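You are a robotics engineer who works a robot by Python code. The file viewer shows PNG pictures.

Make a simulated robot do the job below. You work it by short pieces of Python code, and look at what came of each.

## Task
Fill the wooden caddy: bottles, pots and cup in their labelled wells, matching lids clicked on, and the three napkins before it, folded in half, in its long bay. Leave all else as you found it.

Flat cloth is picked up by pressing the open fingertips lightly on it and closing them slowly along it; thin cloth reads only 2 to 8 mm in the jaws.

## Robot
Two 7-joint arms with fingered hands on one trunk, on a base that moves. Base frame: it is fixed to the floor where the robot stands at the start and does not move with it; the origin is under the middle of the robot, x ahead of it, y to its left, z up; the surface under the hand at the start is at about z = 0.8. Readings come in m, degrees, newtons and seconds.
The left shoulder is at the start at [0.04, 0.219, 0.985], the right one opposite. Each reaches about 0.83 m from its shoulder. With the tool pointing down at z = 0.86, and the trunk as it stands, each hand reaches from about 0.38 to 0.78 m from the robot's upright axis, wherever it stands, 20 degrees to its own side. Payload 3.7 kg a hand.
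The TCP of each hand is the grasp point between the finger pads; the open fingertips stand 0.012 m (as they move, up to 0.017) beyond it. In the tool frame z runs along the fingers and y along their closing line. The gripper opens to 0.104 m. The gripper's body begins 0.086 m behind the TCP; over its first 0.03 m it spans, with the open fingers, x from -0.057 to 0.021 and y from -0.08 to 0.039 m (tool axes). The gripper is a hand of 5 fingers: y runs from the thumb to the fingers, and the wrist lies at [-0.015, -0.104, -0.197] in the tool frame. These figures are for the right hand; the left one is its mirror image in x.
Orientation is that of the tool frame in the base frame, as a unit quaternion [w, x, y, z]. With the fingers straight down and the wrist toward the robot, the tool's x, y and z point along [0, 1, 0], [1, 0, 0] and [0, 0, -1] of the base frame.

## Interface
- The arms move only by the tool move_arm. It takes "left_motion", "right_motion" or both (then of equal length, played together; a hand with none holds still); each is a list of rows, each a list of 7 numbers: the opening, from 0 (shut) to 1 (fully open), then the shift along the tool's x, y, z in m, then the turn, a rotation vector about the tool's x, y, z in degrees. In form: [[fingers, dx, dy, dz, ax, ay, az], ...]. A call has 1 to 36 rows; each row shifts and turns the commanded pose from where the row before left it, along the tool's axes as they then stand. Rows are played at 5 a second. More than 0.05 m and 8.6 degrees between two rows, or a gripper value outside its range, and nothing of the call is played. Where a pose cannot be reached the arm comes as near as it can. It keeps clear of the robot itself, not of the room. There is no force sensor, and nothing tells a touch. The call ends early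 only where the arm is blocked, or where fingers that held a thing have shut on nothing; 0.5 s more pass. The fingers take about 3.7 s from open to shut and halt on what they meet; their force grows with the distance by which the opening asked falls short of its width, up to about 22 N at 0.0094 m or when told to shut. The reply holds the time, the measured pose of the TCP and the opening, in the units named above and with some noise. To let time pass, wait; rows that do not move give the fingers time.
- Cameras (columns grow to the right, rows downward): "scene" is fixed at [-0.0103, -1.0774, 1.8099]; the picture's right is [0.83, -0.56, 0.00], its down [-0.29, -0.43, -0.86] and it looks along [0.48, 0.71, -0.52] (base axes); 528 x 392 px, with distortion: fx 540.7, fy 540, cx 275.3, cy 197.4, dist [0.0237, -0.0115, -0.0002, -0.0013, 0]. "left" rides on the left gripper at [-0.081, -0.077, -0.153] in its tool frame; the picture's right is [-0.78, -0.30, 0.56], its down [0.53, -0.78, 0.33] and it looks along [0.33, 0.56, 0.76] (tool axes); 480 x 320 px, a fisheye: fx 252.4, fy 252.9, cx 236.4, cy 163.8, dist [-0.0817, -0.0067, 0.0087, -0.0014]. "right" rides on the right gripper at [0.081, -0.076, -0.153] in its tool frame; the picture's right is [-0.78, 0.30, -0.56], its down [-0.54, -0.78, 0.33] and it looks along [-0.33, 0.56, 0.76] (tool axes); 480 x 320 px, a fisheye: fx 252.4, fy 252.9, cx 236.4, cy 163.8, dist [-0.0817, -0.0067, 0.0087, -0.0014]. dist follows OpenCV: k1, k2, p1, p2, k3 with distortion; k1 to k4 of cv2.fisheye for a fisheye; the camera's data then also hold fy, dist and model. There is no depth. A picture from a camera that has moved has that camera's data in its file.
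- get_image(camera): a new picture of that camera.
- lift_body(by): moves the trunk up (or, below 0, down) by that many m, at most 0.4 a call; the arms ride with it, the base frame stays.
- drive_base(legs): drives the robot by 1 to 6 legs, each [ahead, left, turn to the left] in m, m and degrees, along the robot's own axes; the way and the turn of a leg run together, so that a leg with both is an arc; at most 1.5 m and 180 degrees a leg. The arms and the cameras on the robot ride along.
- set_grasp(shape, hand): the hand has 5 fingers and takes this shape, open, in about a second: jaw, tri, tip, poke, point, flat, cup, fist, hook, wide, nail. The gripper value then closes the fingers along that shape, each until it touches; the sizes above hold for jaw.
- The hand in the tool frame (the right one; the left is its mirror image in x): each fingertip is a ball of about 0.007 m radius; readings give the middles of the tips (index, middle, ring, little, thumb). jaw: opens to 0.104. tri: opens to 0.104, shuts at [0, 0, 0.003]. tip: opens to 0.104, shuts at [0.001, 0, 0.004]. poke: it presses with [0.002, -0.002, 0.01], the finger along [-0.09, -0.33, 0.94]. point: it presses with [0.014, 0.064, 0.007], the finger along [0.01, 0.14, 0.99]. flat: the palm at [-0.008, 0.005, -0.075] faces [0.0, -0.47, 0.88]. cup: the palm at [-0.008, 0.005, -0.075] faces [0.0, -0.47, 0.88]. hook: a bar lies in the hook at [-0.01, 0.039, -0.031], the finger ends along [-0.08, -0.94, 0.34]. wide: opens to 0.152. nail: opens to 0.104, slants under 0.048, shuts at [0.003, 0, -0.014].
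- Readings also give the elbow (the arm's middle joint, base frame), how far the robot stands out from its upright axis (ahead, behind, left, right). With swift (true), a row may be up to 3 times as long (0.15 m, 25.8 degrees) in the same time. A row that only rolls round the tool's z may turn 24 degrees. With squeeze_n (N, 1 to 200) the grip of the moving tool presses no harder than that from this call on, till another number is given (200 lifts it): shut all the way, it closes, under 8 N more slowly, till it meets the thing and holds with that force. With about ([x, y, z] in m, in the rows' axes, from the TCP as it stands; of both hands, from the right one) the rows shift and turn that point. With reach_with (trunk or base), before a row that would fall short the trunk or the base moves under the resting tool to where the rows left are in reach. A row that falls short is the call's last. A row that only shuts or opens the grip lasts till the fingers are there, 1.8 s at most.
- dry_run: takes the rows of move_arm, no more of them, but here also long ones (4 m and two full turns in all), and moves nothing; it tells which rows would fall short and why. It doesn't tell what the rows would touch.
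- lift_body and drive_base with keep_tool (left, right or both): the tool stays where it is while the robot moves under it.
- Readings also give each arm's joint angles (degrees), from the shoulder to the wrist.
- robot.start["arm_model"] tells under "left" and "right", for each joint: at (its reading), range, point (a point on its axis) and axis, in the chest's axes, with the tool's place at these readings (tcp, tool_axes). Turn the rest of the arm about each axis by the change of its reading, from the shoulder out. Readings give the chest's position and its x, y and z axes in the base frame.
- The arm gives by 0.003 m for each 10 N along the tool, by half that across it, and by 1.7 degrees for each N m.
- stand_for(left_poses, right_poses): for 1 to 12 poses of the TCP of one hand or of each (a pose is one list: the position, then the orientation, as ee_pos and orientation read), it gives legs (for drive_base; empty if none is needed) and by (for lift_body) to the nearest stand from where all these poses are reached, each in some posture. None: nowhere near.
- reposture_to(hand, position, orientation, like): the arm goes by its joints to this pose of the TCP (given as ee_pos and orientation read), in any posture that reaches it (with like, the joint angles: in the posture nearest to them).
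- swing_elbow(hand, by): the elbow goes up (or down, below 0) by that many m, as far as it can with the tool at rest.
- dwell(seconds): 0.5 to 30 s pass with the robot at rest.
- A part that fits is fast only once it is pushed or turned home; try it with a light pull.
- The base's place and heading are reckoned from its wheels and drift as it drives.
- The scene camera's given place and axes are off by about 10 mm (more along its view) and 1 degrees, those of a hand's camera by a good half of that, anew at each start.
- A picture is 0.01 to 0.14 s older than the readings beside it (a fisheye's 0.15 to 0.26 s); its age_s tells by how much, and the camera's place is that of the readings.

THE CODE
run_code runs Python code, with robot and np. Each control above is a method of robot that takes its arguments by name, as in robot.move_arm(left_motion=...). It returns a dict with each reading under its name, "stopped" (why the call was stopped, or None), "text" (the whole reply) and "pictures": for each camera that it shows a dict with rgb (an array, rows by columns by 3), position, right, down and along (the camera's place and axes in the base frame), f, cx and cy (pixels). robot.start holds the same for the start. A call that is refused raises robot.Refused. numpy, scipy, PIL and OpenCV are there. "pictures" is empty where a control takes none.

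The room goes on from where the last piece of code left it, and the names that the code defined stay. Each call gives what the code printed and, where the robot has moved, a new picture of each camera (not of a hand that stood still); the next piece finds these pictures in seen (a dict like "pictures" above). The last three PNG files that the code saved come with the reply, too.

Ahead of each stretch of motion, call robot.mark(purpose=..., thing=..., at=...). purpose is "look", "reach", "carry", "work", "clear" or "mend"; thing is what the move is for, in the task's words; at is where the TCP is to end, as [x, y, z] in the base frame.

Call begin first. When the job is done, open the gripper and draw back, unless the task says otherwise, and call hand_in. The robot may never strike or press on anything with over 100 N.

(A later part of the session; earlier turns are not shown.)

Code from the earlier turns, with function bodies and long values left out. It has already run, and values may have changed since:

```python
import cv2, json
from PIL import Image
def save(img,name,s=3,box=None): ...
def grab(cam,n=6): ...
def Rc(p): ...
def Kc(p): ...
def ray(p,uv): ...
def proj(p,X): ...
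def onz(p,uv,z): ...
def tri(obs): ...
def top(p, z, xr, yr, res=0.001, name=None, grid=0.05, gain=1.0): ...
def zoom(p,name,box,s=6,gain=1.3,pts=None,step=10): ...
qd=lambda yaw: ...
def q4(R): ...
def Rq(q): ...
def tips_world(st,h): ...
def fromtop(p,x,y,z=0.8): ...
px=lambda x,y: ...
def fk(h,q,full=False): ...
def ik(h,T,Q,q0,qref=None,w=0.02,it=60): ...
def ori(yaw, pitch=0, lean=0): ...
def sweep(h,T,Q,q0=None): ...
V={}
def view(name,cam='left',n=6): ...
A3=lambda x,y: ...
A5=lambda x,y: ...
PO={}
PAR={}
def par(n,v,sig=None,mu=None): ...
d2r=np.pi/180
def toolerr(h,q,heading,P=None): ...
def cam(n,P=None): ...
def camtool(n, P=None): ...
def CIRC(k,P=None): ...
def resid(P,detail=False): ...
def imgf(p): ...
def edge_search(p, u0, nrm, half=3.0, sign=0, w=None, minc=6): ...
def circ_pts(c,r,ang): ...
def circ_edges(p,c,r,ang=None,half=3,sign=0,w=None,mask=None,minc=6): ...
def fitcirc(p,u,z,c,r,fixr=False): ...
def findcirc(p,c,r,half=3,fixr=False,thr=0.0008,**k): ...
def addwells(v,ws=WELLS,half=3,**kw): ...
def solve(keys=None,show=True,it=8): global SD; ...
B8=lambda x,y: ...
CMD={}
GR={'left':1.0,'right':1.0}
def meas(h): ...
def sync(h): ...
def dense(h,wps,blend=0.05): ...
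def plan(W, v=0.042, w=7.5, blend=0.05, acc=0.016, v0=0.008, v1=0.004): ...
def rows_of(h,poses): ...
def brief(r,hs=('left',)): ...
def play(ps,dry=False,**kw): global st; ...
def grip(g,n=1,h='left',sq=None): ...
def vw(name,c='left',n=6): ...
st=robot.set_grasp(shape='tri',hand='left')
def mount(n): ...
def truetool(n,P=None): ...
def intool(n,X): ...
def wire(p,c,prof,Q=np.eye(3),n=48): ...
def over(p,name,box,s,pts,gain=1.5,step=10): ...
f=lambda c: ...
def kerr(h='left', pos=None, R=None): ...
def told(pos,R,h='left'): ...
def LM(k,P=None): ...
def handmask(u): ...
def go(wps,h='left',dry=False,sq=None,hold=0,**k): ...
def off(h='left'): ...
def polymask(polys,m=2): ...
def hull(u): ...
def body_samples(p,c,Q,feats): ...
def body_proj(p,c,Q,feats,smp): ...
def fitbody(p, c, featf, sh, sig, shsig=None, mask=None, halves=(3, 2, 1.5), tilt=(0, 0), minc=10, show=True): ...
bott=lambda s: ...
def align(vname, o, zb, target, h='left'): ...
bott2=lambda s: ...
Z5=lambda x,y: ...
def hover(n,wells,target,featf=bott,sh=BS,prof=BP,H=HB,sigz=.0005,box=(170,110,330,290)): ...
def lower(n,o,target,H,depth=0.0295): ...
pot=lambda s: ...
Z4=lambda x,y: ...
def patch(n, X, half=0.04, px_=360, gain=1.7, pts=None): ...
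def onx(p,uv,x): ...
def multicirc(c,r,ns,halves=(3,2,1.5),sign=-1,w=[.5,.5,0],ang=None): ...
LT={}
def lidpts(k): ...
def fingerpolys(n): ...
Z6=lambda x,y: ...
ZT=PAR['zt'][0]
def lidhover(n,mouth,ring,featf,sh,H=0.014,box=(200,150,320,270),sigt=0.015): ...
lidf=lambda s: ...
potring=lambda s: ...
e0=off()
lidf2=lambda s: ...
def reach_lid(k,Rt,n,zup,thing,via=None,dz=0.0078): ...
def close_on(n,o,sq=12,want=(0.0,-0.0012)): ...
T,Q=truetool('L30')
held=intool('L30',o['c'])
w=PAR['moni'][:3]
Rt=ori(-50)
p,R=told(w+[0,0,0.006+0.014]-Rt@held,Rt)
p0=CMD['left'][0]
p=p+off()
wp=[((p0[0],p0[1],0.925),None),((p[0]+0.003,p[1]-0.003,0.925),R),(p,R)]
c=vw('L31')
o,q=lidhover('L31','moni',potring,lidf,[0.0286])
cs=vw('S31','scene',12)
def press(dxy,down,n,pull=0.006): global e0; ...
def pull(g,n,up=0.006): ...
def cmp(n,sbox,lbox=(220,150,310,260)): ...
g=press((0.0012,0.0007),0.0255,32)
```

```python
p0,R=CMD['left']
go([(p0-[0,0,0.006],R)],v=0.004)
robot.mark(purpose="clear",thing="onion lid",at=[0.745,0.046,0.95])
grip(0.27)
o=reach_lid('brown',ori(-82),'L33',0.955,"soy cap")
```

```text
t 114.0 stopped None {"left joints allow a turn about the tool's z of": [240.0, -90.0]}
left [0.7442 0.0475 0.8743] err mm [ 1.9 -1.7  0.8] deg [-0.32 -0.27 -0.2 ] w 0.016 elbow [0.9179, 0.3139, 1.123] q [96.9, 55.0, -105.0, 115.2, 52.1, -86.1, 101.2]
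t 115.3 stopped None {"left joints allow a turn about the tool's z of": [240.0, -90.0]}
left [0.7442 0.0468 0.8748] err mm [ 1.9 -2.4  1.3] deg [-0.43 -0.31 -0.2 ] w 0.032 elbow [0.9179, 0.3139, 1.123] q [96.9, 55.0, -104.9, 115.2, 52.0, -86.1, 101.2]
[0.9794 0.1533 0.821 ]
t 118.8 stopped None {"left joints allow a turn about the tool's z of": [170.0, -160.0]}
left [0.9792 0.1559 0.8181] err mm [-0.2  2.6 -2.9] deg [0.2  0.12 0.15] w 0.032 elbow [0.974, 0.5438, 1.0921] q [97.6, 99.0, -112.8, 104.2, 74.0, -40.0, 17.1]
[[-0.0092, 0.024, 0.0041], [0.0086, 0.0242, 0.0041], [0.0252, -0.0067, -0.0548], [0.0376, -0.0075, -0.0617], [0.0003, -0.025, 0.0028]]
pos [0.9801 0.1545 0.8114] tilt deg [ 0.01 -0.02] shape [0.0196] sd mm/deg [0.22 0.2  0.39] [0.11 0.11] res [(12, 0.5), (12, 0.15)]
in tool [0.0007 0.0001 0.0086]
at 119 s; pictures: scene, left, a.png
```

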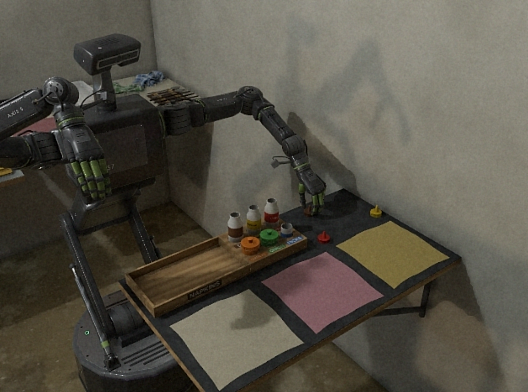

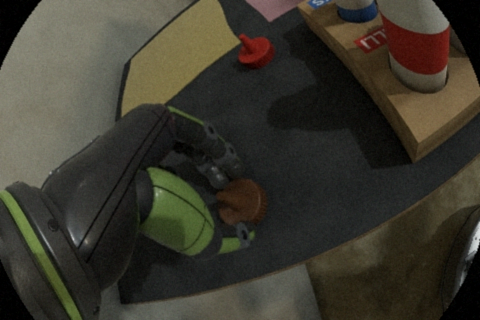

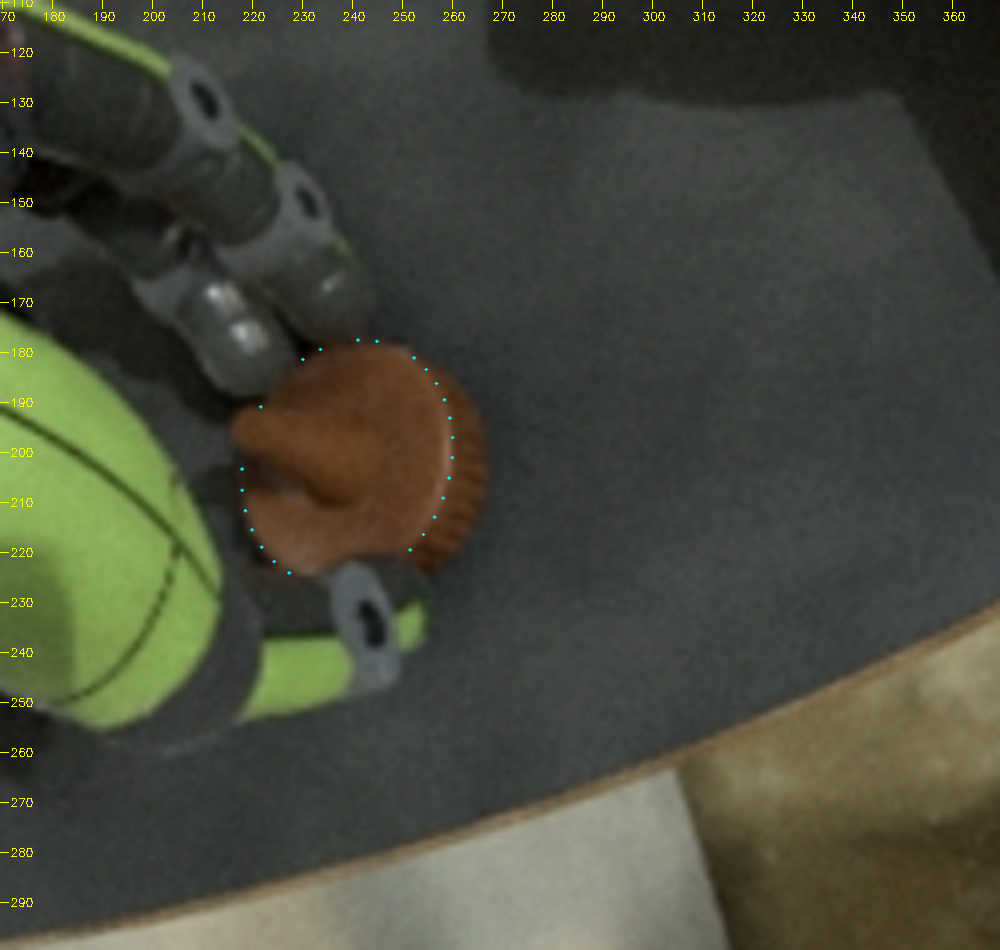

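```python
sync('left');p,R=CMD['left'];q_=p+[0,0,0.0032]
play({'left':[(q_,R,0.33),(q_,R,0)]},squeeze_n=12);print(st['left_fingertips'])
c=vw('L34');T,Q=truetool('L34')
capf0=lambda s:[('ring',s[0],0,'far',-1,[.8,.2,0]),('ring',s[0],0,'near',-1,[.8,.2,0]),('ring',s[0]+0.0001,-0.0137,'near',-1,[.8,.2,0])]
o=fitbody(c,T+Q@[0.001,-0.001,0.012],capf0,[0.0196],[.002,.002,.0005,.01,.01],mask=polymask(fingerpolys('L34'),0.5),halves=(3,2,1.5),minc=5);held=intool('L34',o['c']);print(held)
over(c,'a.png',(190,150,290,250),9,o['um'],2);
```

```text
t 121.2 stopped None {"left joints allow a turn about the tool's z of": [170.0, -160.0]}
left [0.9794 0.1554 0.8214] err mm [ 0.2 -0.5  0.1] deg [0. 0. 0.] w 0.0158 elbow [0.9739, 0.5439, 1.0929] q [97.8, 99.1, -112.3, 104.4, 74.2, -40.7, 17.0]
[[-0.0092, 0.0139, 0.0036], [0.0084, 0.0177, 0.0042], [0.0253, -0.0052, -0.0656], [0.037, -0.0058, -0.0695], [0.0021, -0.0183, 0.0026]]
pos [0.9797 0.1565 0.811 ] tilt deg [-0.05 -0.79] shape [0.0196] sd mm/deg [0.22 0.2  0.44] [0.49 0.43] res [(3, 0.46), (13, 0.17), (12, 0.9)]
[ 0.0006 -0.0023  0.0123]
at 121 s; pictures: scene, left, a.png
```

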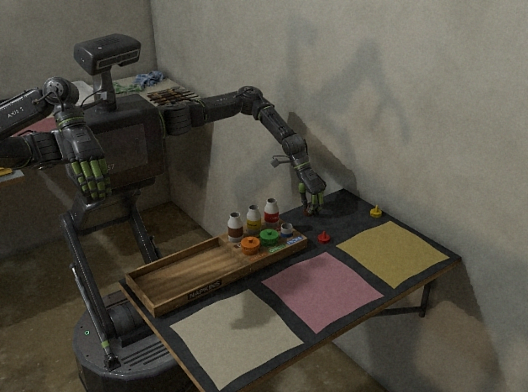

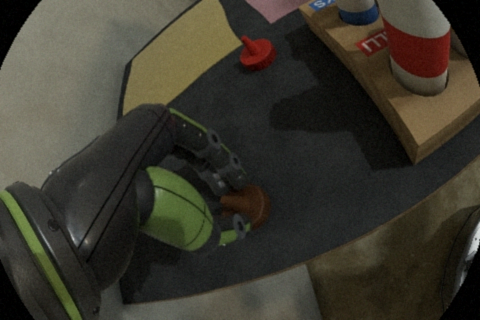

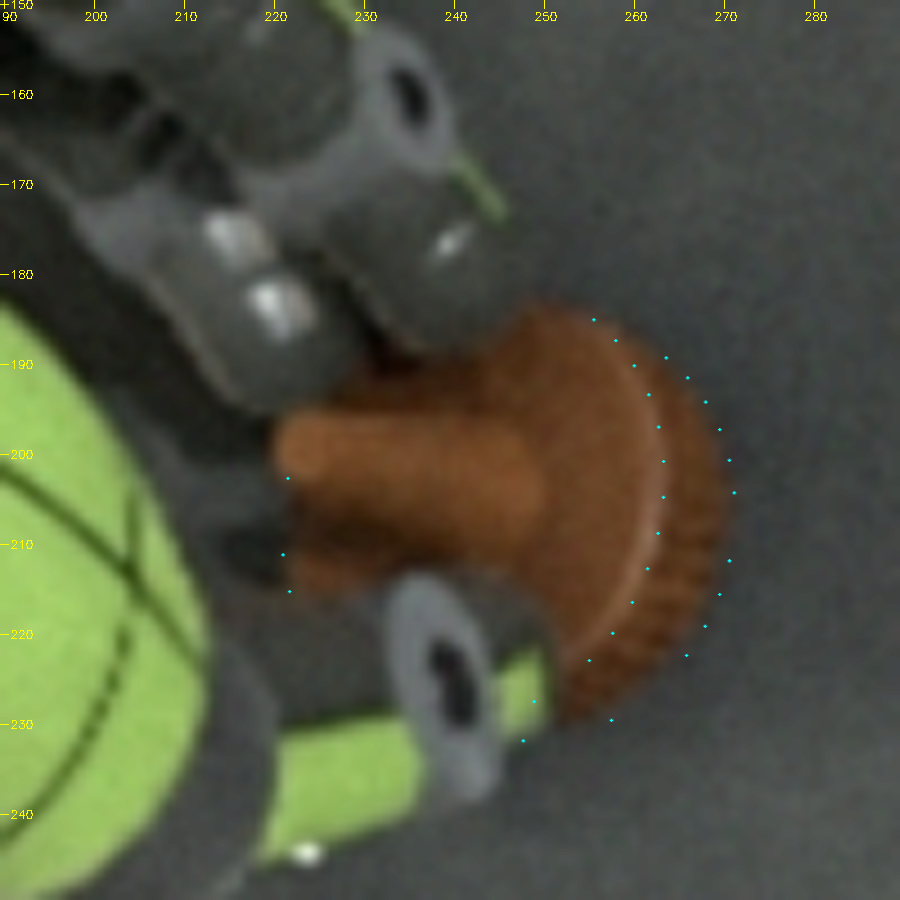

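```python
robot.mark(purpose="mend",thing="soy cap",at=[0.98,0.156,0.824])
p,R=CMD['left'];q_=p+[0,0.001,0.0028]
play({'left':[(p,R,0.23),(q_,R,0.23),(q_,R,0)]},squeeze_n=12);print(st['left_fingertips'])
c=vw('L34');T,Q=truetool('L34')
o=fitbody(c,T+Q@[0.001,-0.001,0.015],capf0,[0.0196],[.002,.002,.0005,.01,.01],mask=polymask(fingerpolys('L34'),0.5),halves=(3,2,1.5),minc=5);held=intool('L34',o['c']);print(held)
over(c,'a.png',(190,150,290,250),9,o['um'],2);
```

```text
t 123.7 stopped None {"left joints allow a turn about the tool's z of": [170.0, -160.0]}
left [0.9784 0.1557 0.8258] err mm [-0.8 -1.2  1.7] deg [-0.11 -0.12 -0.  ] w 0.003 elbow [0.974, 0.546, 1.0921] q [98.0, 99.4, -111.7, 104.8, 74.3, -41.4, 16.9]
[[-0.0088, 0.0064, 0.0037], [0.0091, 0.0099, 0.004], [0.0252, -0.0068, -0.0601], [0.0362, -0.0082, -0.066], [-0.0005, -0.0093, 0.0026]]
pos [0.979  0.1536 0.8125] tilt deg [-0.58 -1.01] shape [0.0196] sd mm/deg [0.22 0.18 0.48] [0.45 0.43] res [(1, 0.62), (15, 0.26), (16, 0.47)]
[0.0003 0.0008 0.0152]
at 124 s; pictures: scene, left, a.png
```

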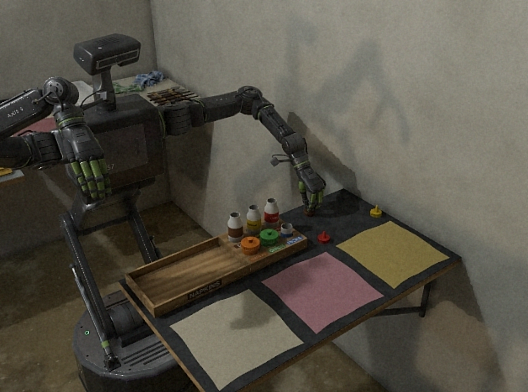

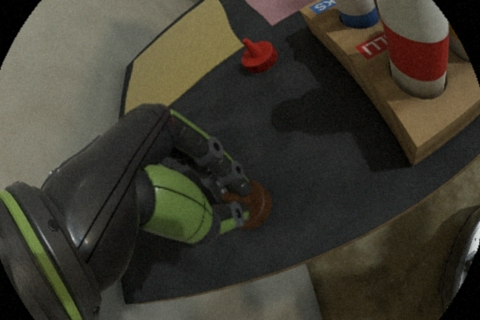

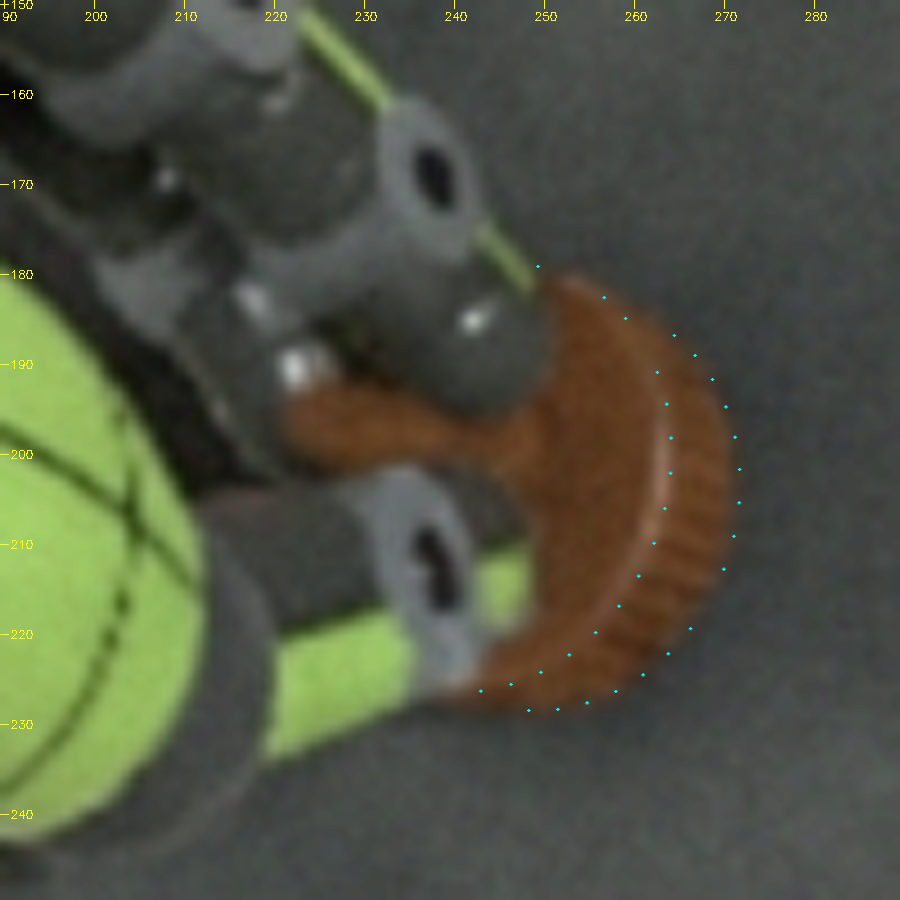

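```python
held[2]=0.0158;held[:2]=[0.001,0.001]
w=PAR['msoy'][:3];Rt=ori(-85);p,R=told(w+[0,0,0.006+0.014]-Rt@held,Rt);p0=CMD['left'][0]
robot.mark(purpose="carry",thing="soy cap",at=[float(w[0]),float(w[1]),0.939])
wp=[((p0[0],p0[1],0.99),None),((p[0],p[1],0.99),R),(p,R)]
go(wp,blend=[0.07,0.02],hold=2)
c=vw('L35');print(st['left_fingertips'])
zoom(V['L35'],'a.png',(170,110,370,300),6,1.7)
cs=vw('S35','scene',12);zoom(V['S35'],'b.png',(210,185,265,240),18,1.7);
```

```text
t 128.2 stopped None {"left joints allow a turn about the tool's z of": [230.0, -100.0]}
left [0.6677 0.1212 0.9565] err mm [-0.6 -1.   0.5] deg [-0.09  0.07  0.26] w 0.003 elbow [0.9381, 0.352, 1.1509] q [107.0, 62.1, -97.4, 134.2, 64.8, -80.4, 76.9]
[[-0.0076, 0.0068, 0.0044], [0.0103, 0.0095, 0.0046], [0.0251, -0.0038, -0.0661], [0.0371, -0.0053, -0.0702], [-0.0009, -0.0083, 0.0029]]
at 128 s; pictures: scene, left, a.png, b.png
```

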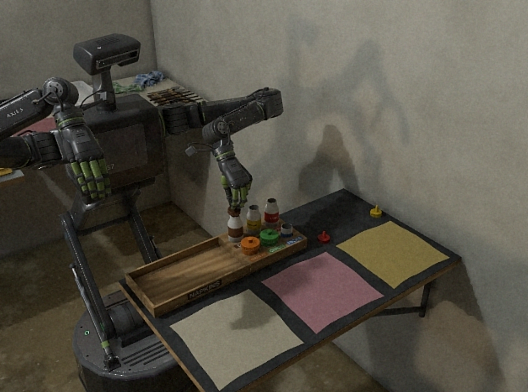

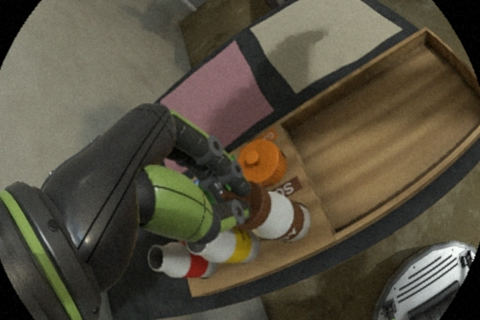

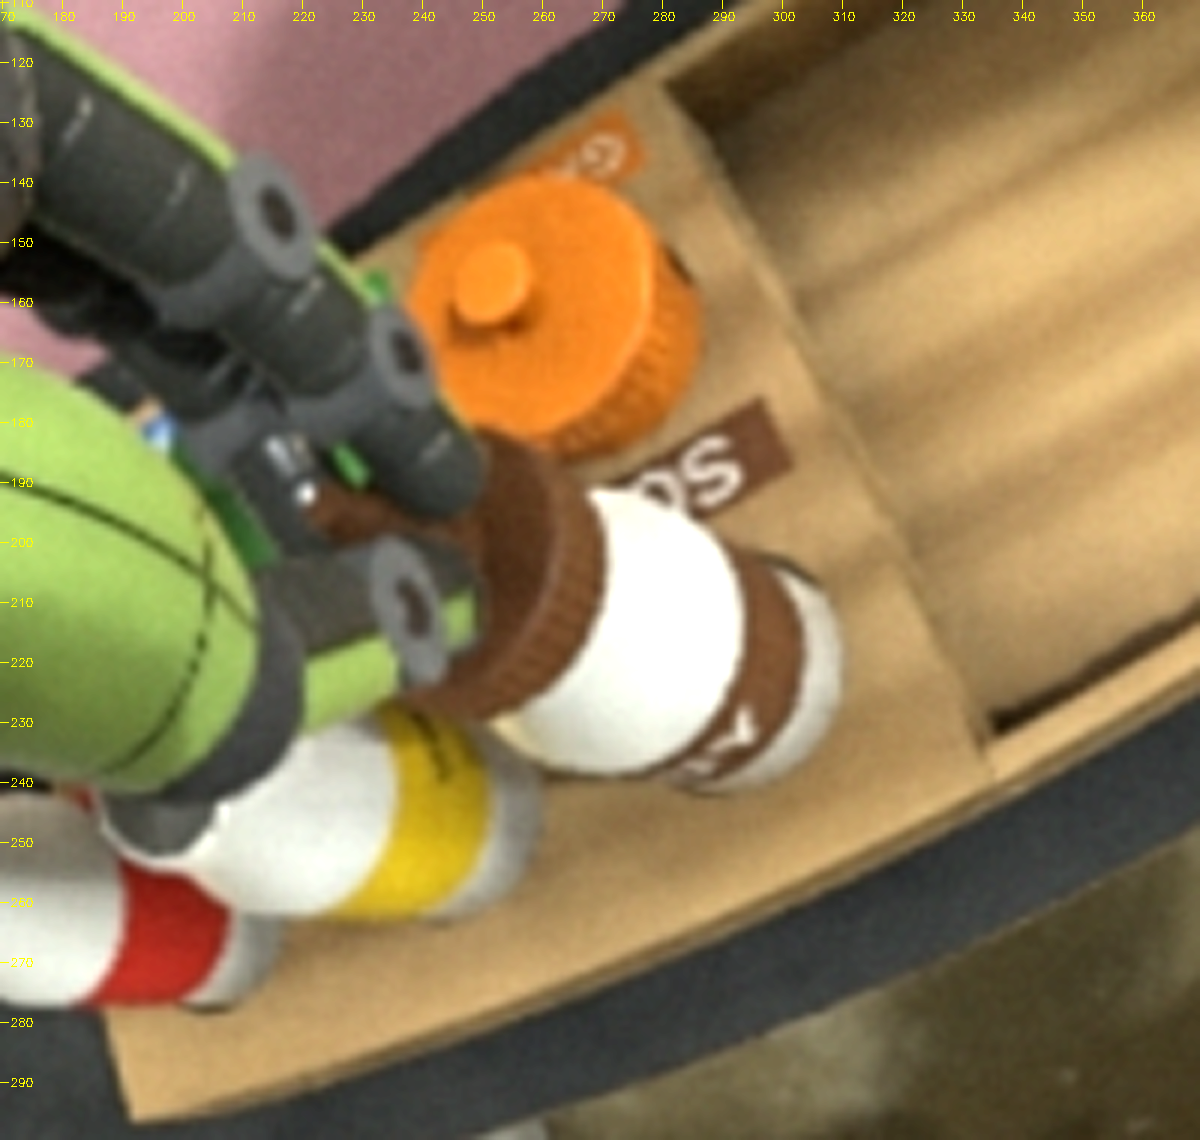

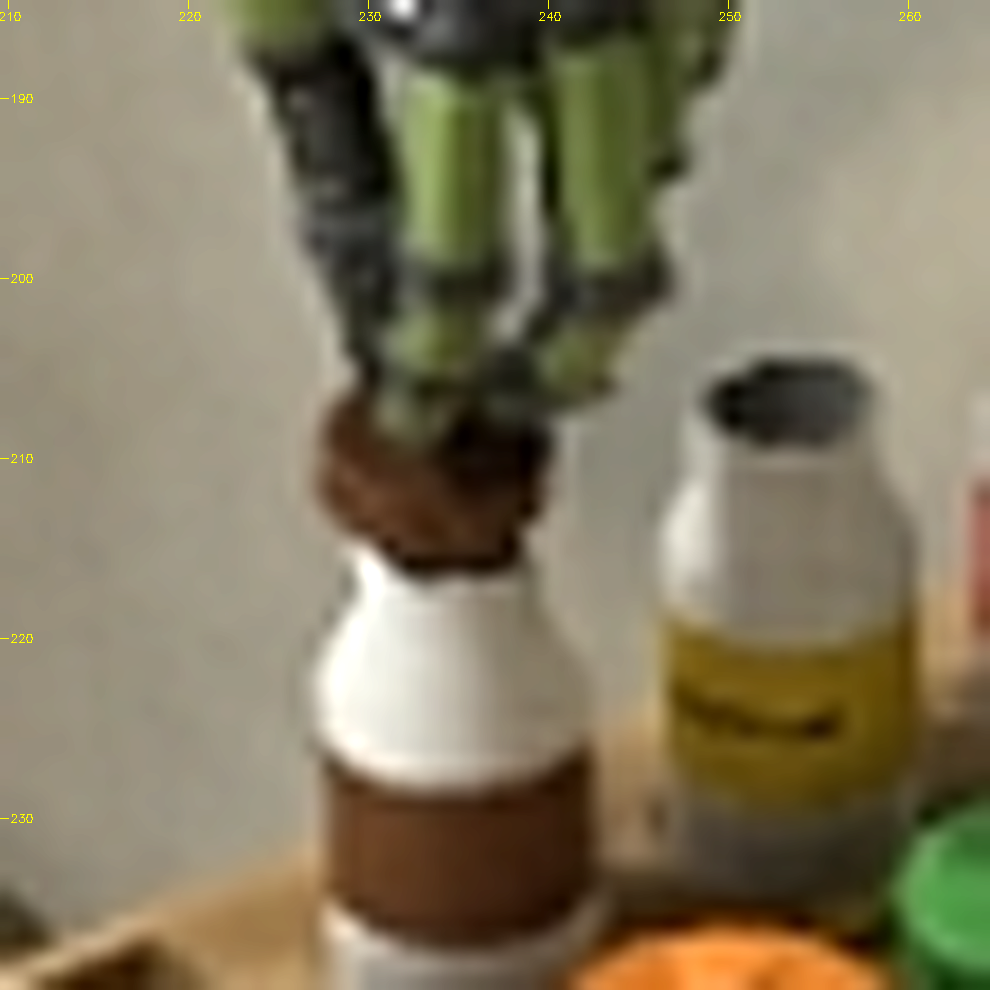

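```python
PO['L35','cNE']=np.array(Z6(132,1122));addwells('L35',['mchi'],half=3,mask=polymask(fingerpolys('L35')));solve(['vL35'])
# nozzle height from the standing caps
capn=lambda s:[('ring',0.0196,0,'far',-1,[.8,.2,0]),('ring',0.0196,0,'near',-1,[.8,.2,0]),('ring',0.0197,s[2],'near',-1,[.8,.2,0]),('ring',s[0],s[1],'far')]
for n,k in [('L33','brown'),('L17','red'),('L29','red'),('L33','red'),('L23','red')]:
    o_=fitbody(cam(n),np.r_[LT[k][0][:2],ZT+0.0142],capn,[0.0033,0.024,-0.0137],[.002,.002,.0002,.001,.001],[.0005,.002,.002],mask=polymask(fingerpolys(n),0.5),halves=(2.5,2,1.5),minc=5)
botring=lambda s:[('ring',0.0234,-0.0359,'near',-1,[0,0,1.]),('ring',0.0234,-0.0685,'near',1,[0,0,1.])]
capf=lambda s:[('ring',s[0],0,'near'),('ring',s[0]+0.0001,-0.0137,'near',1,[0,0,1.]),('ring',s[0],0,'far')]
o,q=lidhover('L35','msoy',botring,capf,[0.0196],sigt=0.06)
cs=cam('S35')
CAPW=[(0.0196,0),(0.0196,-0.014),(0.0033,0.024)]
im1=over(cam('L35'),None,(210,170,290,245),11,wire(cam('L35'),o['c'],CAPW,o['Q'],32),1.9)
im2=over(cs,None,(220,198,250,232),24,np.vstack([wire(cs,o['c'],CAPW[:2],o['Q']),wire(cs,q['c'],[(0.016,0),(0.0234,-0.0359)])]))
Image.fromarray(im1).save('a.png');Image.fromarray(im2).save('b.png')
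```

```text
L35 mchi none
cost 155.23728790796463 2915
vL35 [ 0.0001 -0.      0.0001  0.     -0.0002 -0.0001] +- [0.0006 0.0005 0.0006 0.0015 0.0014 0.0015]
pos [0.9801 0.1546 0.8115] tilt deg [-0.01 -0.  ] shape [ 0.0027  0.0241 -0.0112] sd mm/deg [0.12 0.11 0.19] [0.06 0.06] res [(13, 0.47), (12, 0.24), (12, 0.14), (17, 0.09)]
pos [0.9256 0.0013 0.8115] tilt deg [-0.01  0.01] shape [ 0.0032  0.0233 -0.012 ] sd mm/deg [0.14 0.1  0.19] [0.06 0.06] res [(15, 0.16), (17, 0.15), (17, 0.18), (17, 0.11)]
pos [0.9263 0.0012 0.8114] tilt deg [ 0. -0.] shape [ 0.0037  0.0275 -0.0013] sd mm/deg [0.07 0.07 0.2 ] [0.06 0.06] res [(8, 0.99), (17, 0.12), (17, 0.26), (9, 0.39)]
pos [0.9261 0.0019 0.8115] tilt deg [-0.01  0.  ] shape [ 0.0027  0.0238 -0.0126] sd mm/deg [0.1  0.29 0.19] [0.06 0.06] res [(15, 0.13), (17, 0.11), (9, 0.13), (16, 0.09)]
pos [0.9237 0.0027 0.8114] tilt deg [-0.01 -0.01] shape [ 0.0028  0.0229 -0.0115] sd mm/deg [0.19 0.27 0.19] [0.06 0.06] res [(14, 0.16), (17, 0.13), (17, 0.23), (17, 0.06)]
pos [0.669  0.1195 0.9421] tilt deg [6.13 2.76] shape [0.0196] sd mm/deg [0.21 0.19 0.48] [0.64 0.61] res [(12, 0.15), (16, 0.1), (1, 0.26)]
in tool [0.0013 0.0017 0.0158]
pos [0.6697 0.1209 0.9216] tilt deg [-0. -0.] shape [0.] sd mm/deg [0.09 0.1  0.1 ] [0.01 0.01] res [(17, 0.08), (15, 0.15)]
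lid bottom [0.6683 0.1209 0.9282] mouth here [0.6697 0.1209 0.9216] mouth known [0.669  0.1212 0.9216]
at 128 s; pictures: a.png, b.png
```

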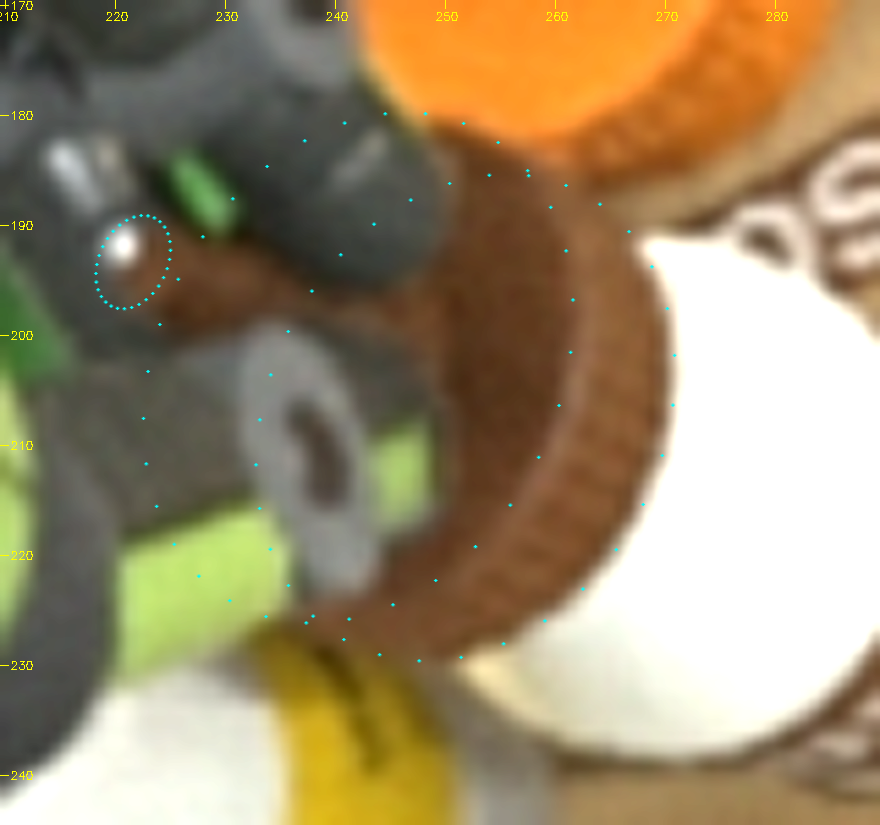

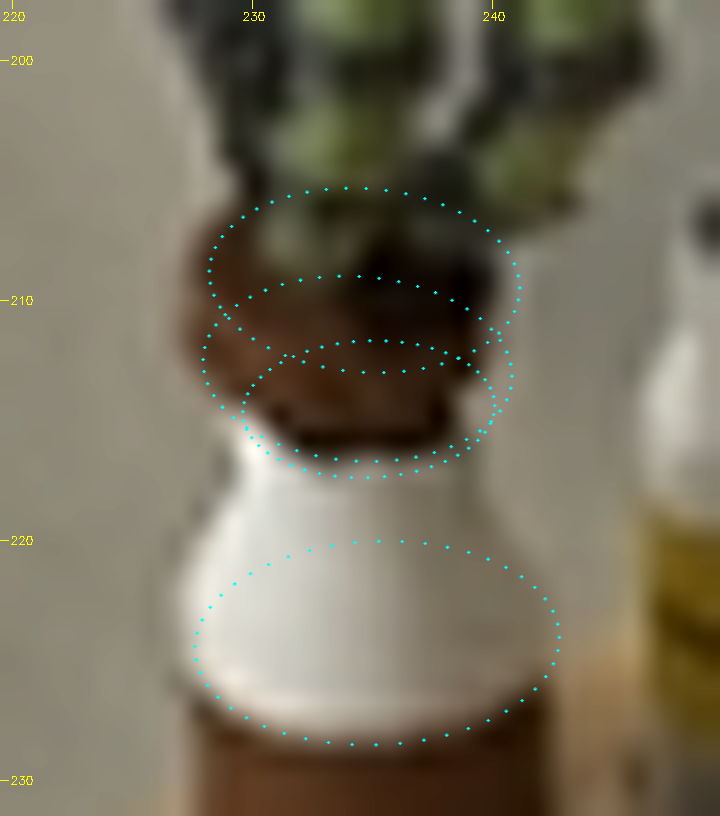

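```python
def fitmulti(items,c,sig,tilt=(0,0),halves=(2.5,2,1.5,1.2),pts=()):
    # items: (camera, feats, mask, weight, maxhalf, pixel shift); pts: (camera, local point, uv, sigma)
    c=np.array(c,float);x0=np.r_[0,0,0,tilt];x=x0.copy();S=np.array(sig,float)
    un=lambda x:(c+x[:3],cv2.Rodrigues(np.r_[x[3:5],0.])[0])
    for h in halves:
        D=[]
        for p,ft,mask,wt,mh in items:
            hh=min(h,mh);smp=body_samples(p,*un(x),ft);u0,n,id_=body_proj(p,*un(x),ft,smp);u,ok,b=edge_search(p,u0,n,hh,minc=5)
            for j,f_ in enumerate(ft):
                if len(f_)>4:
                    m=id_==j;cc,Q=un(x);o_=np.sign(np.sum(n[m]*(u0[m]-proj(p,cc+Q@[0,0,f_[2]])),1))[:,None]
                    u[m],ok[m],_=edge_search(p,u0[m],n[m]*o_,hh,sign=f_[4],w=f_[5] if len(f_)>5 else None,minc=4)
            if mask is not None: ok&=~mask(u0)
            D.append((p,ft,smp,u,ok,wt))
        def f(y):
            cc,Q=un(x0+y*S);out=[]
            for p,ft,smp,u,ok,wt in D:
                uu,nn,_=body_proj(p,cc,Q,ft,smp);out.append((np.sum((uu-u)*nn,1)/0.3*wt)[ok])
            for p,X,uv,sg in pts: out.append((proj(p,cc+Q@X)[0]-uv)/sg)
            return np.concatenate(out+[y])
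        y=(x-x0)/S
        for it in range(8):
            r0=f(y);J=np.array([(f(y+1e-3*e)-r0)/1e-3 for e in np.eye(5)]).T;w=1/(1+(r0/(h*0.9))**2);w[-5-2*len(pts):]=1
            H=J.T@(J*w[:,None]);y=y-np.linalg.solve(H,J.T@(r0*w))
        x=x0+y*S
    cc,Q=un(x);sd=np.sqrt(np.diag(np.linalg.inv(H)))*S
    print('pos',cc,'tilt',np.round(x[3:]/d2r,1),'sd',np.round(sd[:3]*1e3,2),np.round(sd[3:]/d2r,1),'n',[int(d[4].sum()) for d in D],'med',np.round(np.median(np.abs(f(y)[:-5]))*0.3,2))
    return dict(c=cc,Q=Q,tilt=x[3:])
def scene_local(n,mouth):
    # scene camera shifted so that the bottle under the cap matches its known place
    cs=cam(n);q=fitbody(cs,mouth,lambda s:[('ring',0.0234,-0.0359,'near',-1,[0,0,1.]),('side',0.0234,-0.037,-0.066)],[0.],[.002,.002,.002,1e-4,1e-4],halves=(1.5,1.2),minc=5,show=False)
    cs['position']=cs['position']-(q['c']-mouth);print('scene shift',q['c']-mouth);return cs
CF=[('ring',0.0196,0,'near'),('ring',0.0197,-0.012,'near',1,[0,0,1.])]
def capfit(n,sn,mouthname,tip=None,tilt=(0,0)):
    c=cam(n);T,Q=truetool(n);mk=polymask(fingerpolys(n),0.5);pts=[] if tip is None else [(c,np.array([0,0,0.0235]),np.array(tip),0.7)]
    o=fitmulti([(c,CF,mk,1,3)],T+Q@held,[.002,.002,.001,.1,.1],tilt,pts=pts)
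    mk2=polymask(fingerpolys(n)+[hull(wire(c,o['c'],[(0.0196,0),(0.0196,-0.012)],o['Q']))],1.2)
    q=fitbody(c,PAR[mouthname][:3],botring,[0.],[.002,.002,.0001,.0001,.0001],mask=mk2,halves=(2.5,2,1.5),minc=8,show=False)
    cs=scene_local(sn,q['c'])
    o=fitmulti([(c,CF,mk,1,3),(cs,[('side',0.0196,-0.002,-0.011)],None,1.5,1.3)],T+Q@held,[.002,.002,.0015,.1,.1],o['tilt'],pts=pts)
    print('cap bottom',o['c']+o['Q']@[0,0,-0.012],'mouth',q['c'],'in tool',intool(n,o['c']))
    CAPW=[(0.0196,0),(0.0196,-0.012),(0.003,0.0235)];u=np.int32(proj(cs,o['c'])[0]);v=np.int32(proj(c,o['c'])[0])
    im1=over(c,None,(v[0]-38,v[1]-38,v[0]+42,v[1]+37),11,wire(c,o['c'],CAPW,o['Q'],32),1.9)
    im2=over(cs,None,(u[0]-14,u[1]-11,u[0]+15,u[1]+22),25,np.vstack([wire(cs,o['c'],CAPW[:2],o['Q']),wire(cs,q['c'],[(0.016,0),(0.0234,-0.0359)])]))
    Image.fromarray(np.hstack([im1,im2])).save('a.png');return o,q
o,q=capfit('L35','S35','msoy',tilt=(0.08,0.03))
o,q=capfit('L35','S35','msoy',tip=(223,194),tilt=(0.08,0.03))
```

```text
pos [0.6684 0.12   0.9418] tilt [9.5 5.2] sd [0.37 0.33 0.93] [0.8 0.7] n [29] med 0.21
scene shift [-0.0004  0.001   0.0006]
pos [0.668  0.1204 0.9427] tilt [9.7 5.1] sd [0.14 0.14 0.4 ] [0.8 0.7] n [29, 14] med 0.21
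cap bottom [0.667  0.1224 0.9309] mouth [0.6697 0.1209 0.9216] in tool [0.0004 0.0007 0.0153]
pos [0.6686 0.1198 0.9413] tilt [9.2 5.4] sd [0.35 0.31 0.89] [0.7 0.7] n [29] med 0.21
scene shift [-0.0004  0.001   0.0006]
pos [0.6681 0.1203 0.9426] tilt [9.3 5.2] sd [0.14 0.14 0.39] [0.7 0.7] n [29, 14] med 0.21
cap bottom [0.667  0.1223 0.9308] mouth [0.6697 0.1209 0.9216] in tool [0.0005 0.0007 0.0154]
at 128 s; pictures: a.png
```

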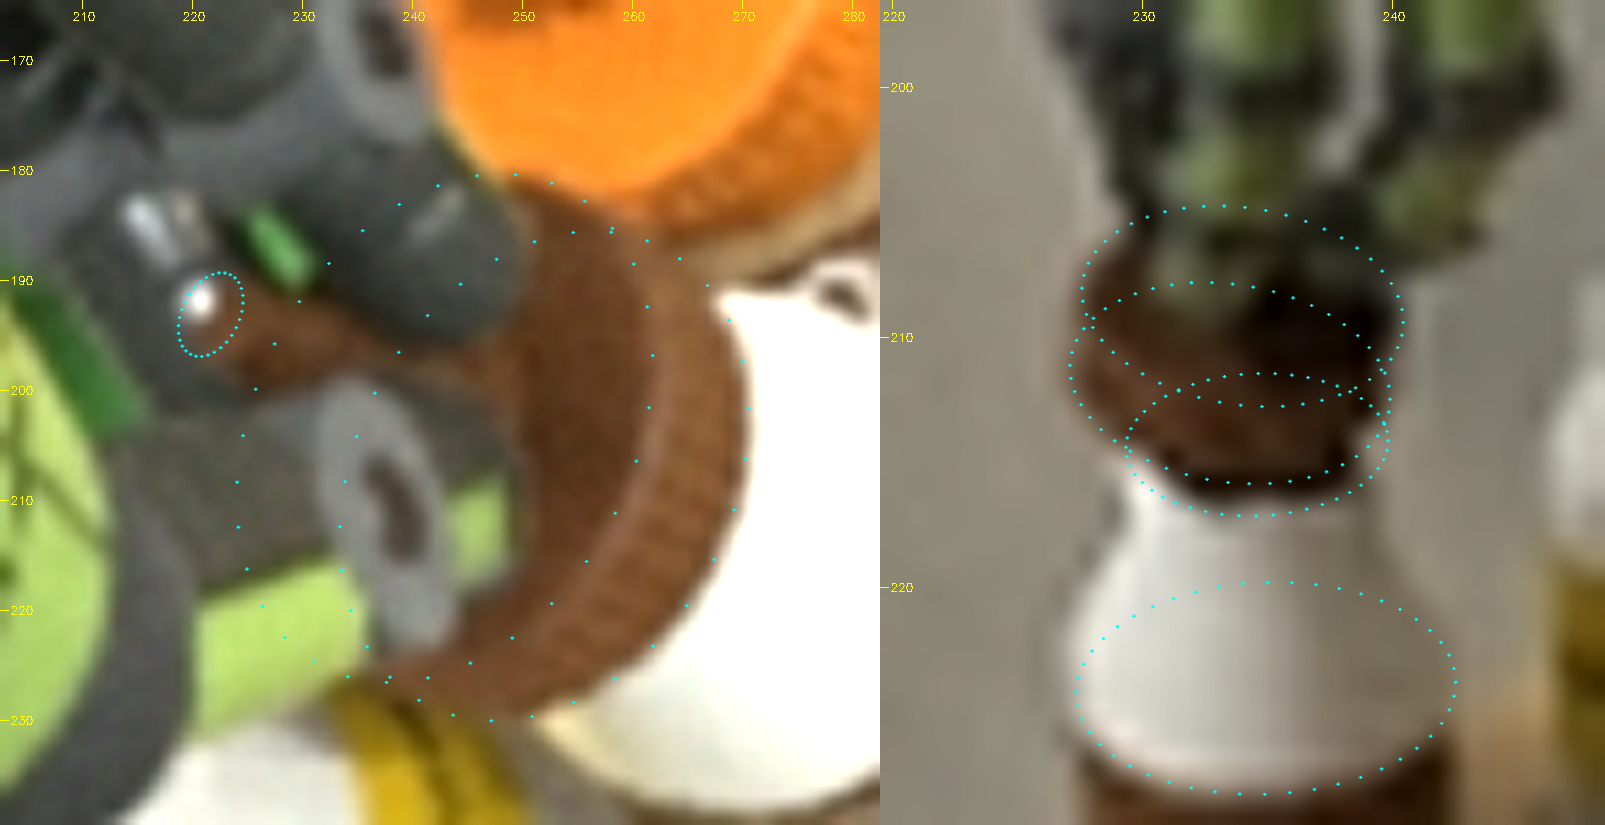

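```python
Image.fromarray(np.hstack([zoom(V[n],None,(212,180,242,210),24,2.2,step=5) for n in('L34','L35')])).save('b.png')
c=cam('L34');T,Q=truetool('L34')
o0=fitmulti([(c,[('ring',0.0197,-0.012,'near',-1,[1.,0,-0.5]),('ring',0.0196,0,'near',-1,[.8,.2,0])],polymask(fingerpolys('L34'),0.5),1,3)],np.r_[(T+Q@held)[:2],ZT+0.0142],[.002,.002,.0003,.002,.002]);print('level tip at',proj(c,o0['c']+[0,0,0.0235]),intool('L34',o0['c']))
CF=[('ring',0.0197,-0.012,'near',1,[0,0,1.]),('ring',0.0187,0,'near',1,[.8,.2,0])]
o,q=capfit('L35','S35','msoy',tip=(222.5,194),tilt=(0.08,0.0))
```

```text
pos [0.9791 0.1535 0.8115] tilt [ 0. -0.] sd [0.15 0.13 0.29] [0.1 0.1] n [32] med 0.17
level tip at [[225.4096 195.9018]] [0.0005 0.001  0.0162]
pos [0.6683 0.1202 0.9419] tilt [6.7 3.2] sd [0.36 0.31 0.9 ] [0.7 0.6] n [28] med 0.09
scene shift [-0.0004  0.001   0.0006]
pos [0.6678 0.1206 0.9432] tilt [6.4 3.1] sd [0.15 0.15 0.41] [0.7 0.7] n [27, 14] med 0.12
cap bottom [0.6671 0.1219 0.9313] mouth [0.6697 0.1209 0.9216] in tool [0.0002 0.0005 0.0147]
at 128 s; pictures: b.png, a.png
```

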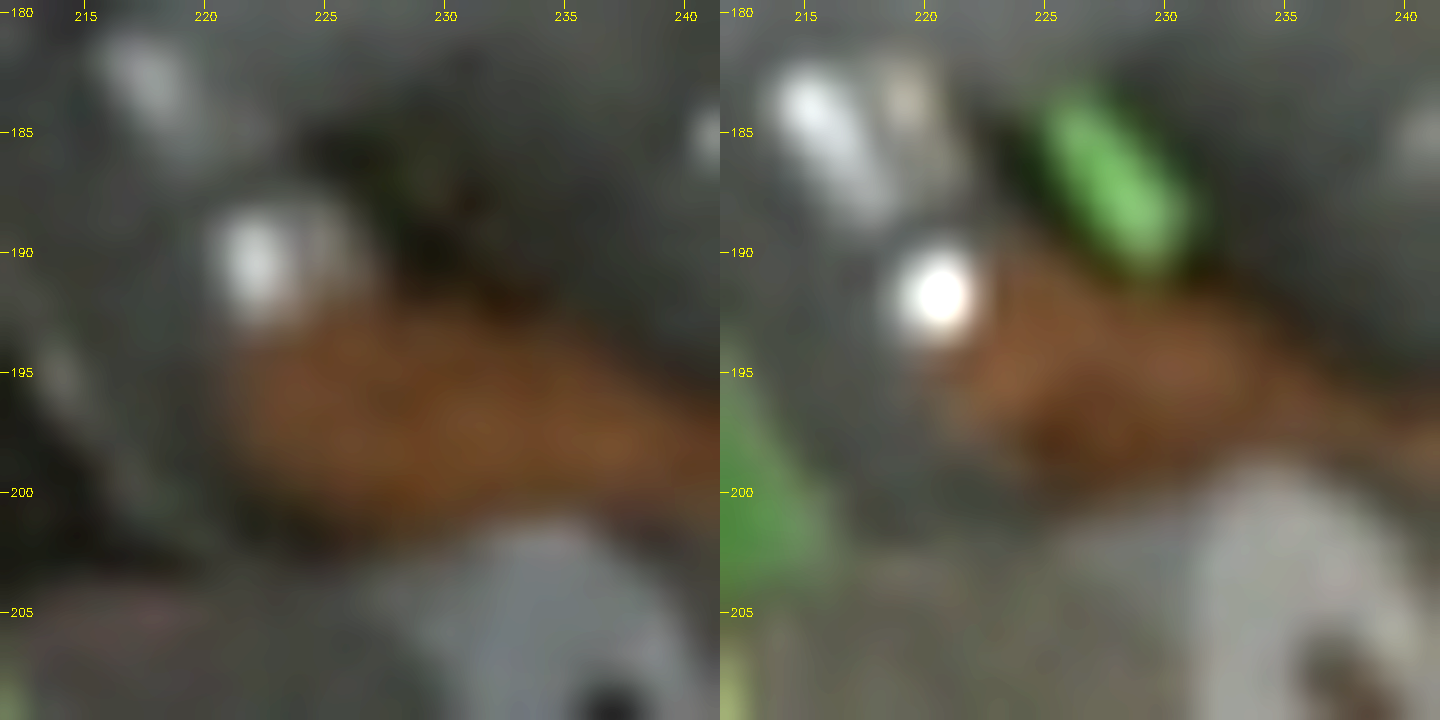

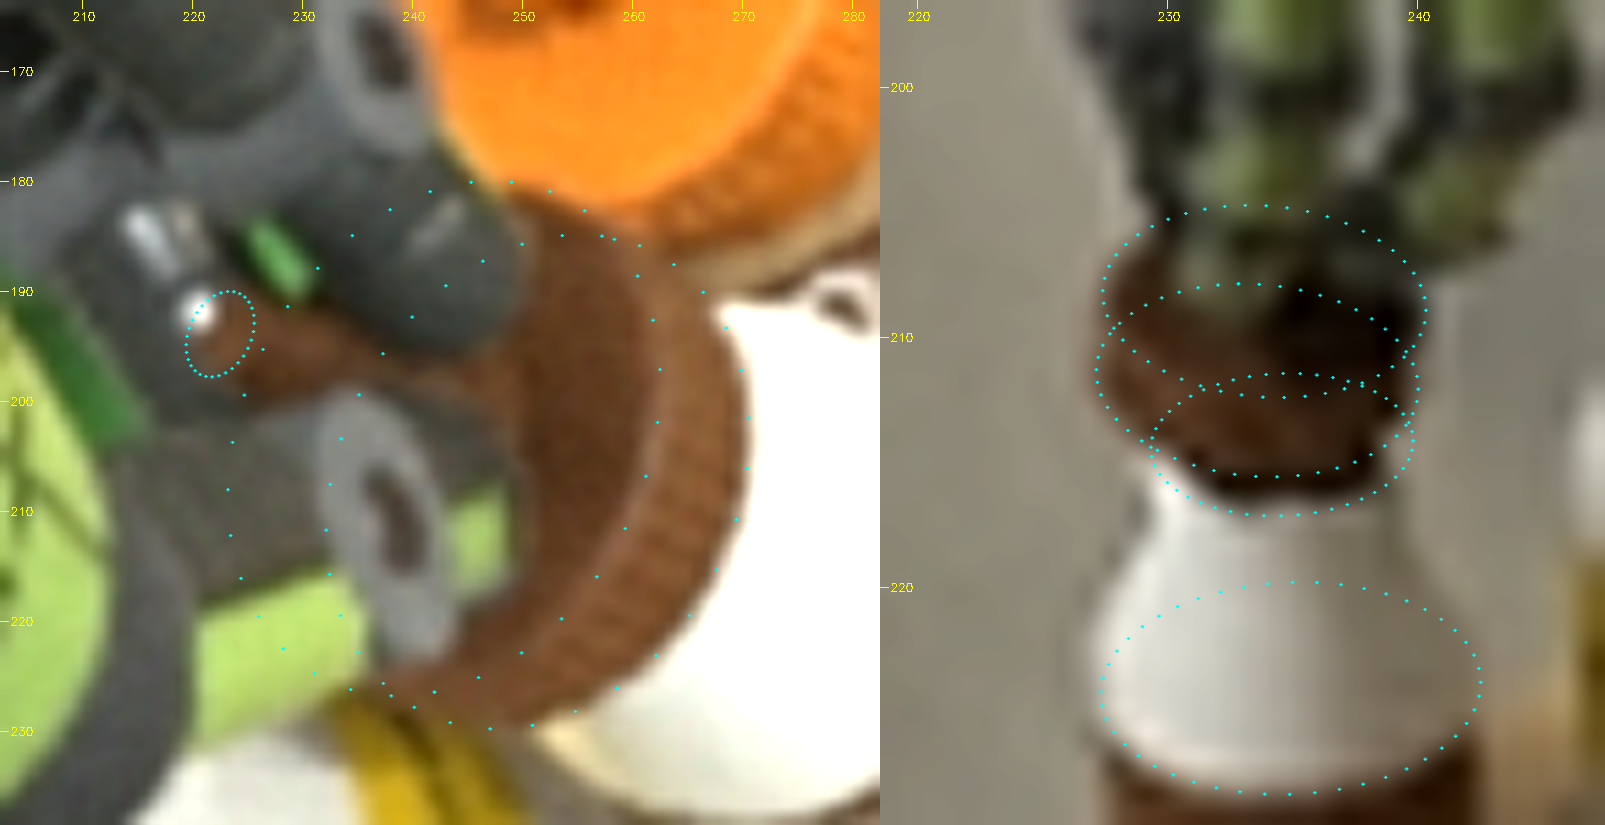

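```python
def presscap(n,o,mouth,k,tilt=None,down=None):
    global e0
    o=dict(o)
    if tilt is not None: 
        b=o['c']+o['Q']@[0,0,-0.012];o['Q']=cv2.Rodrigues(np.r_[np.array(tilt)*d2r,0])[0];o['c']=b-o['Q']@[0,0,-0.012]
    e0=off();p,R=align(n,o,-0.012,np.array(mouth)+[0,0,0.004]);print('corr',p-CMD['left'][0])
    # from here: 4 mm to the rim, 10 mm over the neck, finger slide, then the press
    zt=intool(n,o['c'])[2];d=down or 0.004+0.010+max(0,zt-0.0125)+0.0072
    go([(p,R),(p-[0,0,0.007],R),(p-[0,0,d-0.008],R),(p-[0,0,d],R)],v=[0.004,0.003,0.004,0.003],blend=0.001,hold=2)
    g=(e0-off());print('give mm',g*1000,st['left_fingertips']);vw('L%da'%k);vw('S%da'%k,'scene',12)
    return g[2]
robot.mark(purpose="work",thing="soy cap",at=[0.669,0.121,0.935])
g=presscap('L35',o,(0.6694,0.121,0.9216),36,tilt=(5.7,2.2))
Image.fromarray(np.hstack([zoom(V['L36a'],None,(200,160,310,260),8,1.6),zoom(V['S36a'],None,(220,200,252,232),25,1.6)])).save('a.png')
```

```text
corr [ 0.0012  0.0017 -0.0058]
t 130.8 stopped None {"left joints allow a turn about the tool's z of": [240.0, -90.0]}
left [0.668  0.1225 0.9364] err mm [-1.5 -1.5  9.5] deg [-0.94 -0.18  0.14] w 0.0047 elbow [0.9398, 0.352, 1.1369] q [102.6, 62.7, -100.0, 139.6, 50.7, -81.0, 82.8]
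give mm [-0.9281 -0.4353  9.0785] [[-0.0092, 0.0061, 0.0038], [0.01, 0.0105, 0.0028], [0.0251, -0.0038, -0.0661], [0.0371, -0.0053, -0.0702], [-0.0013, -0.0081, 0.0016]]
at 131 s; pictures: scene, left, a.png
```

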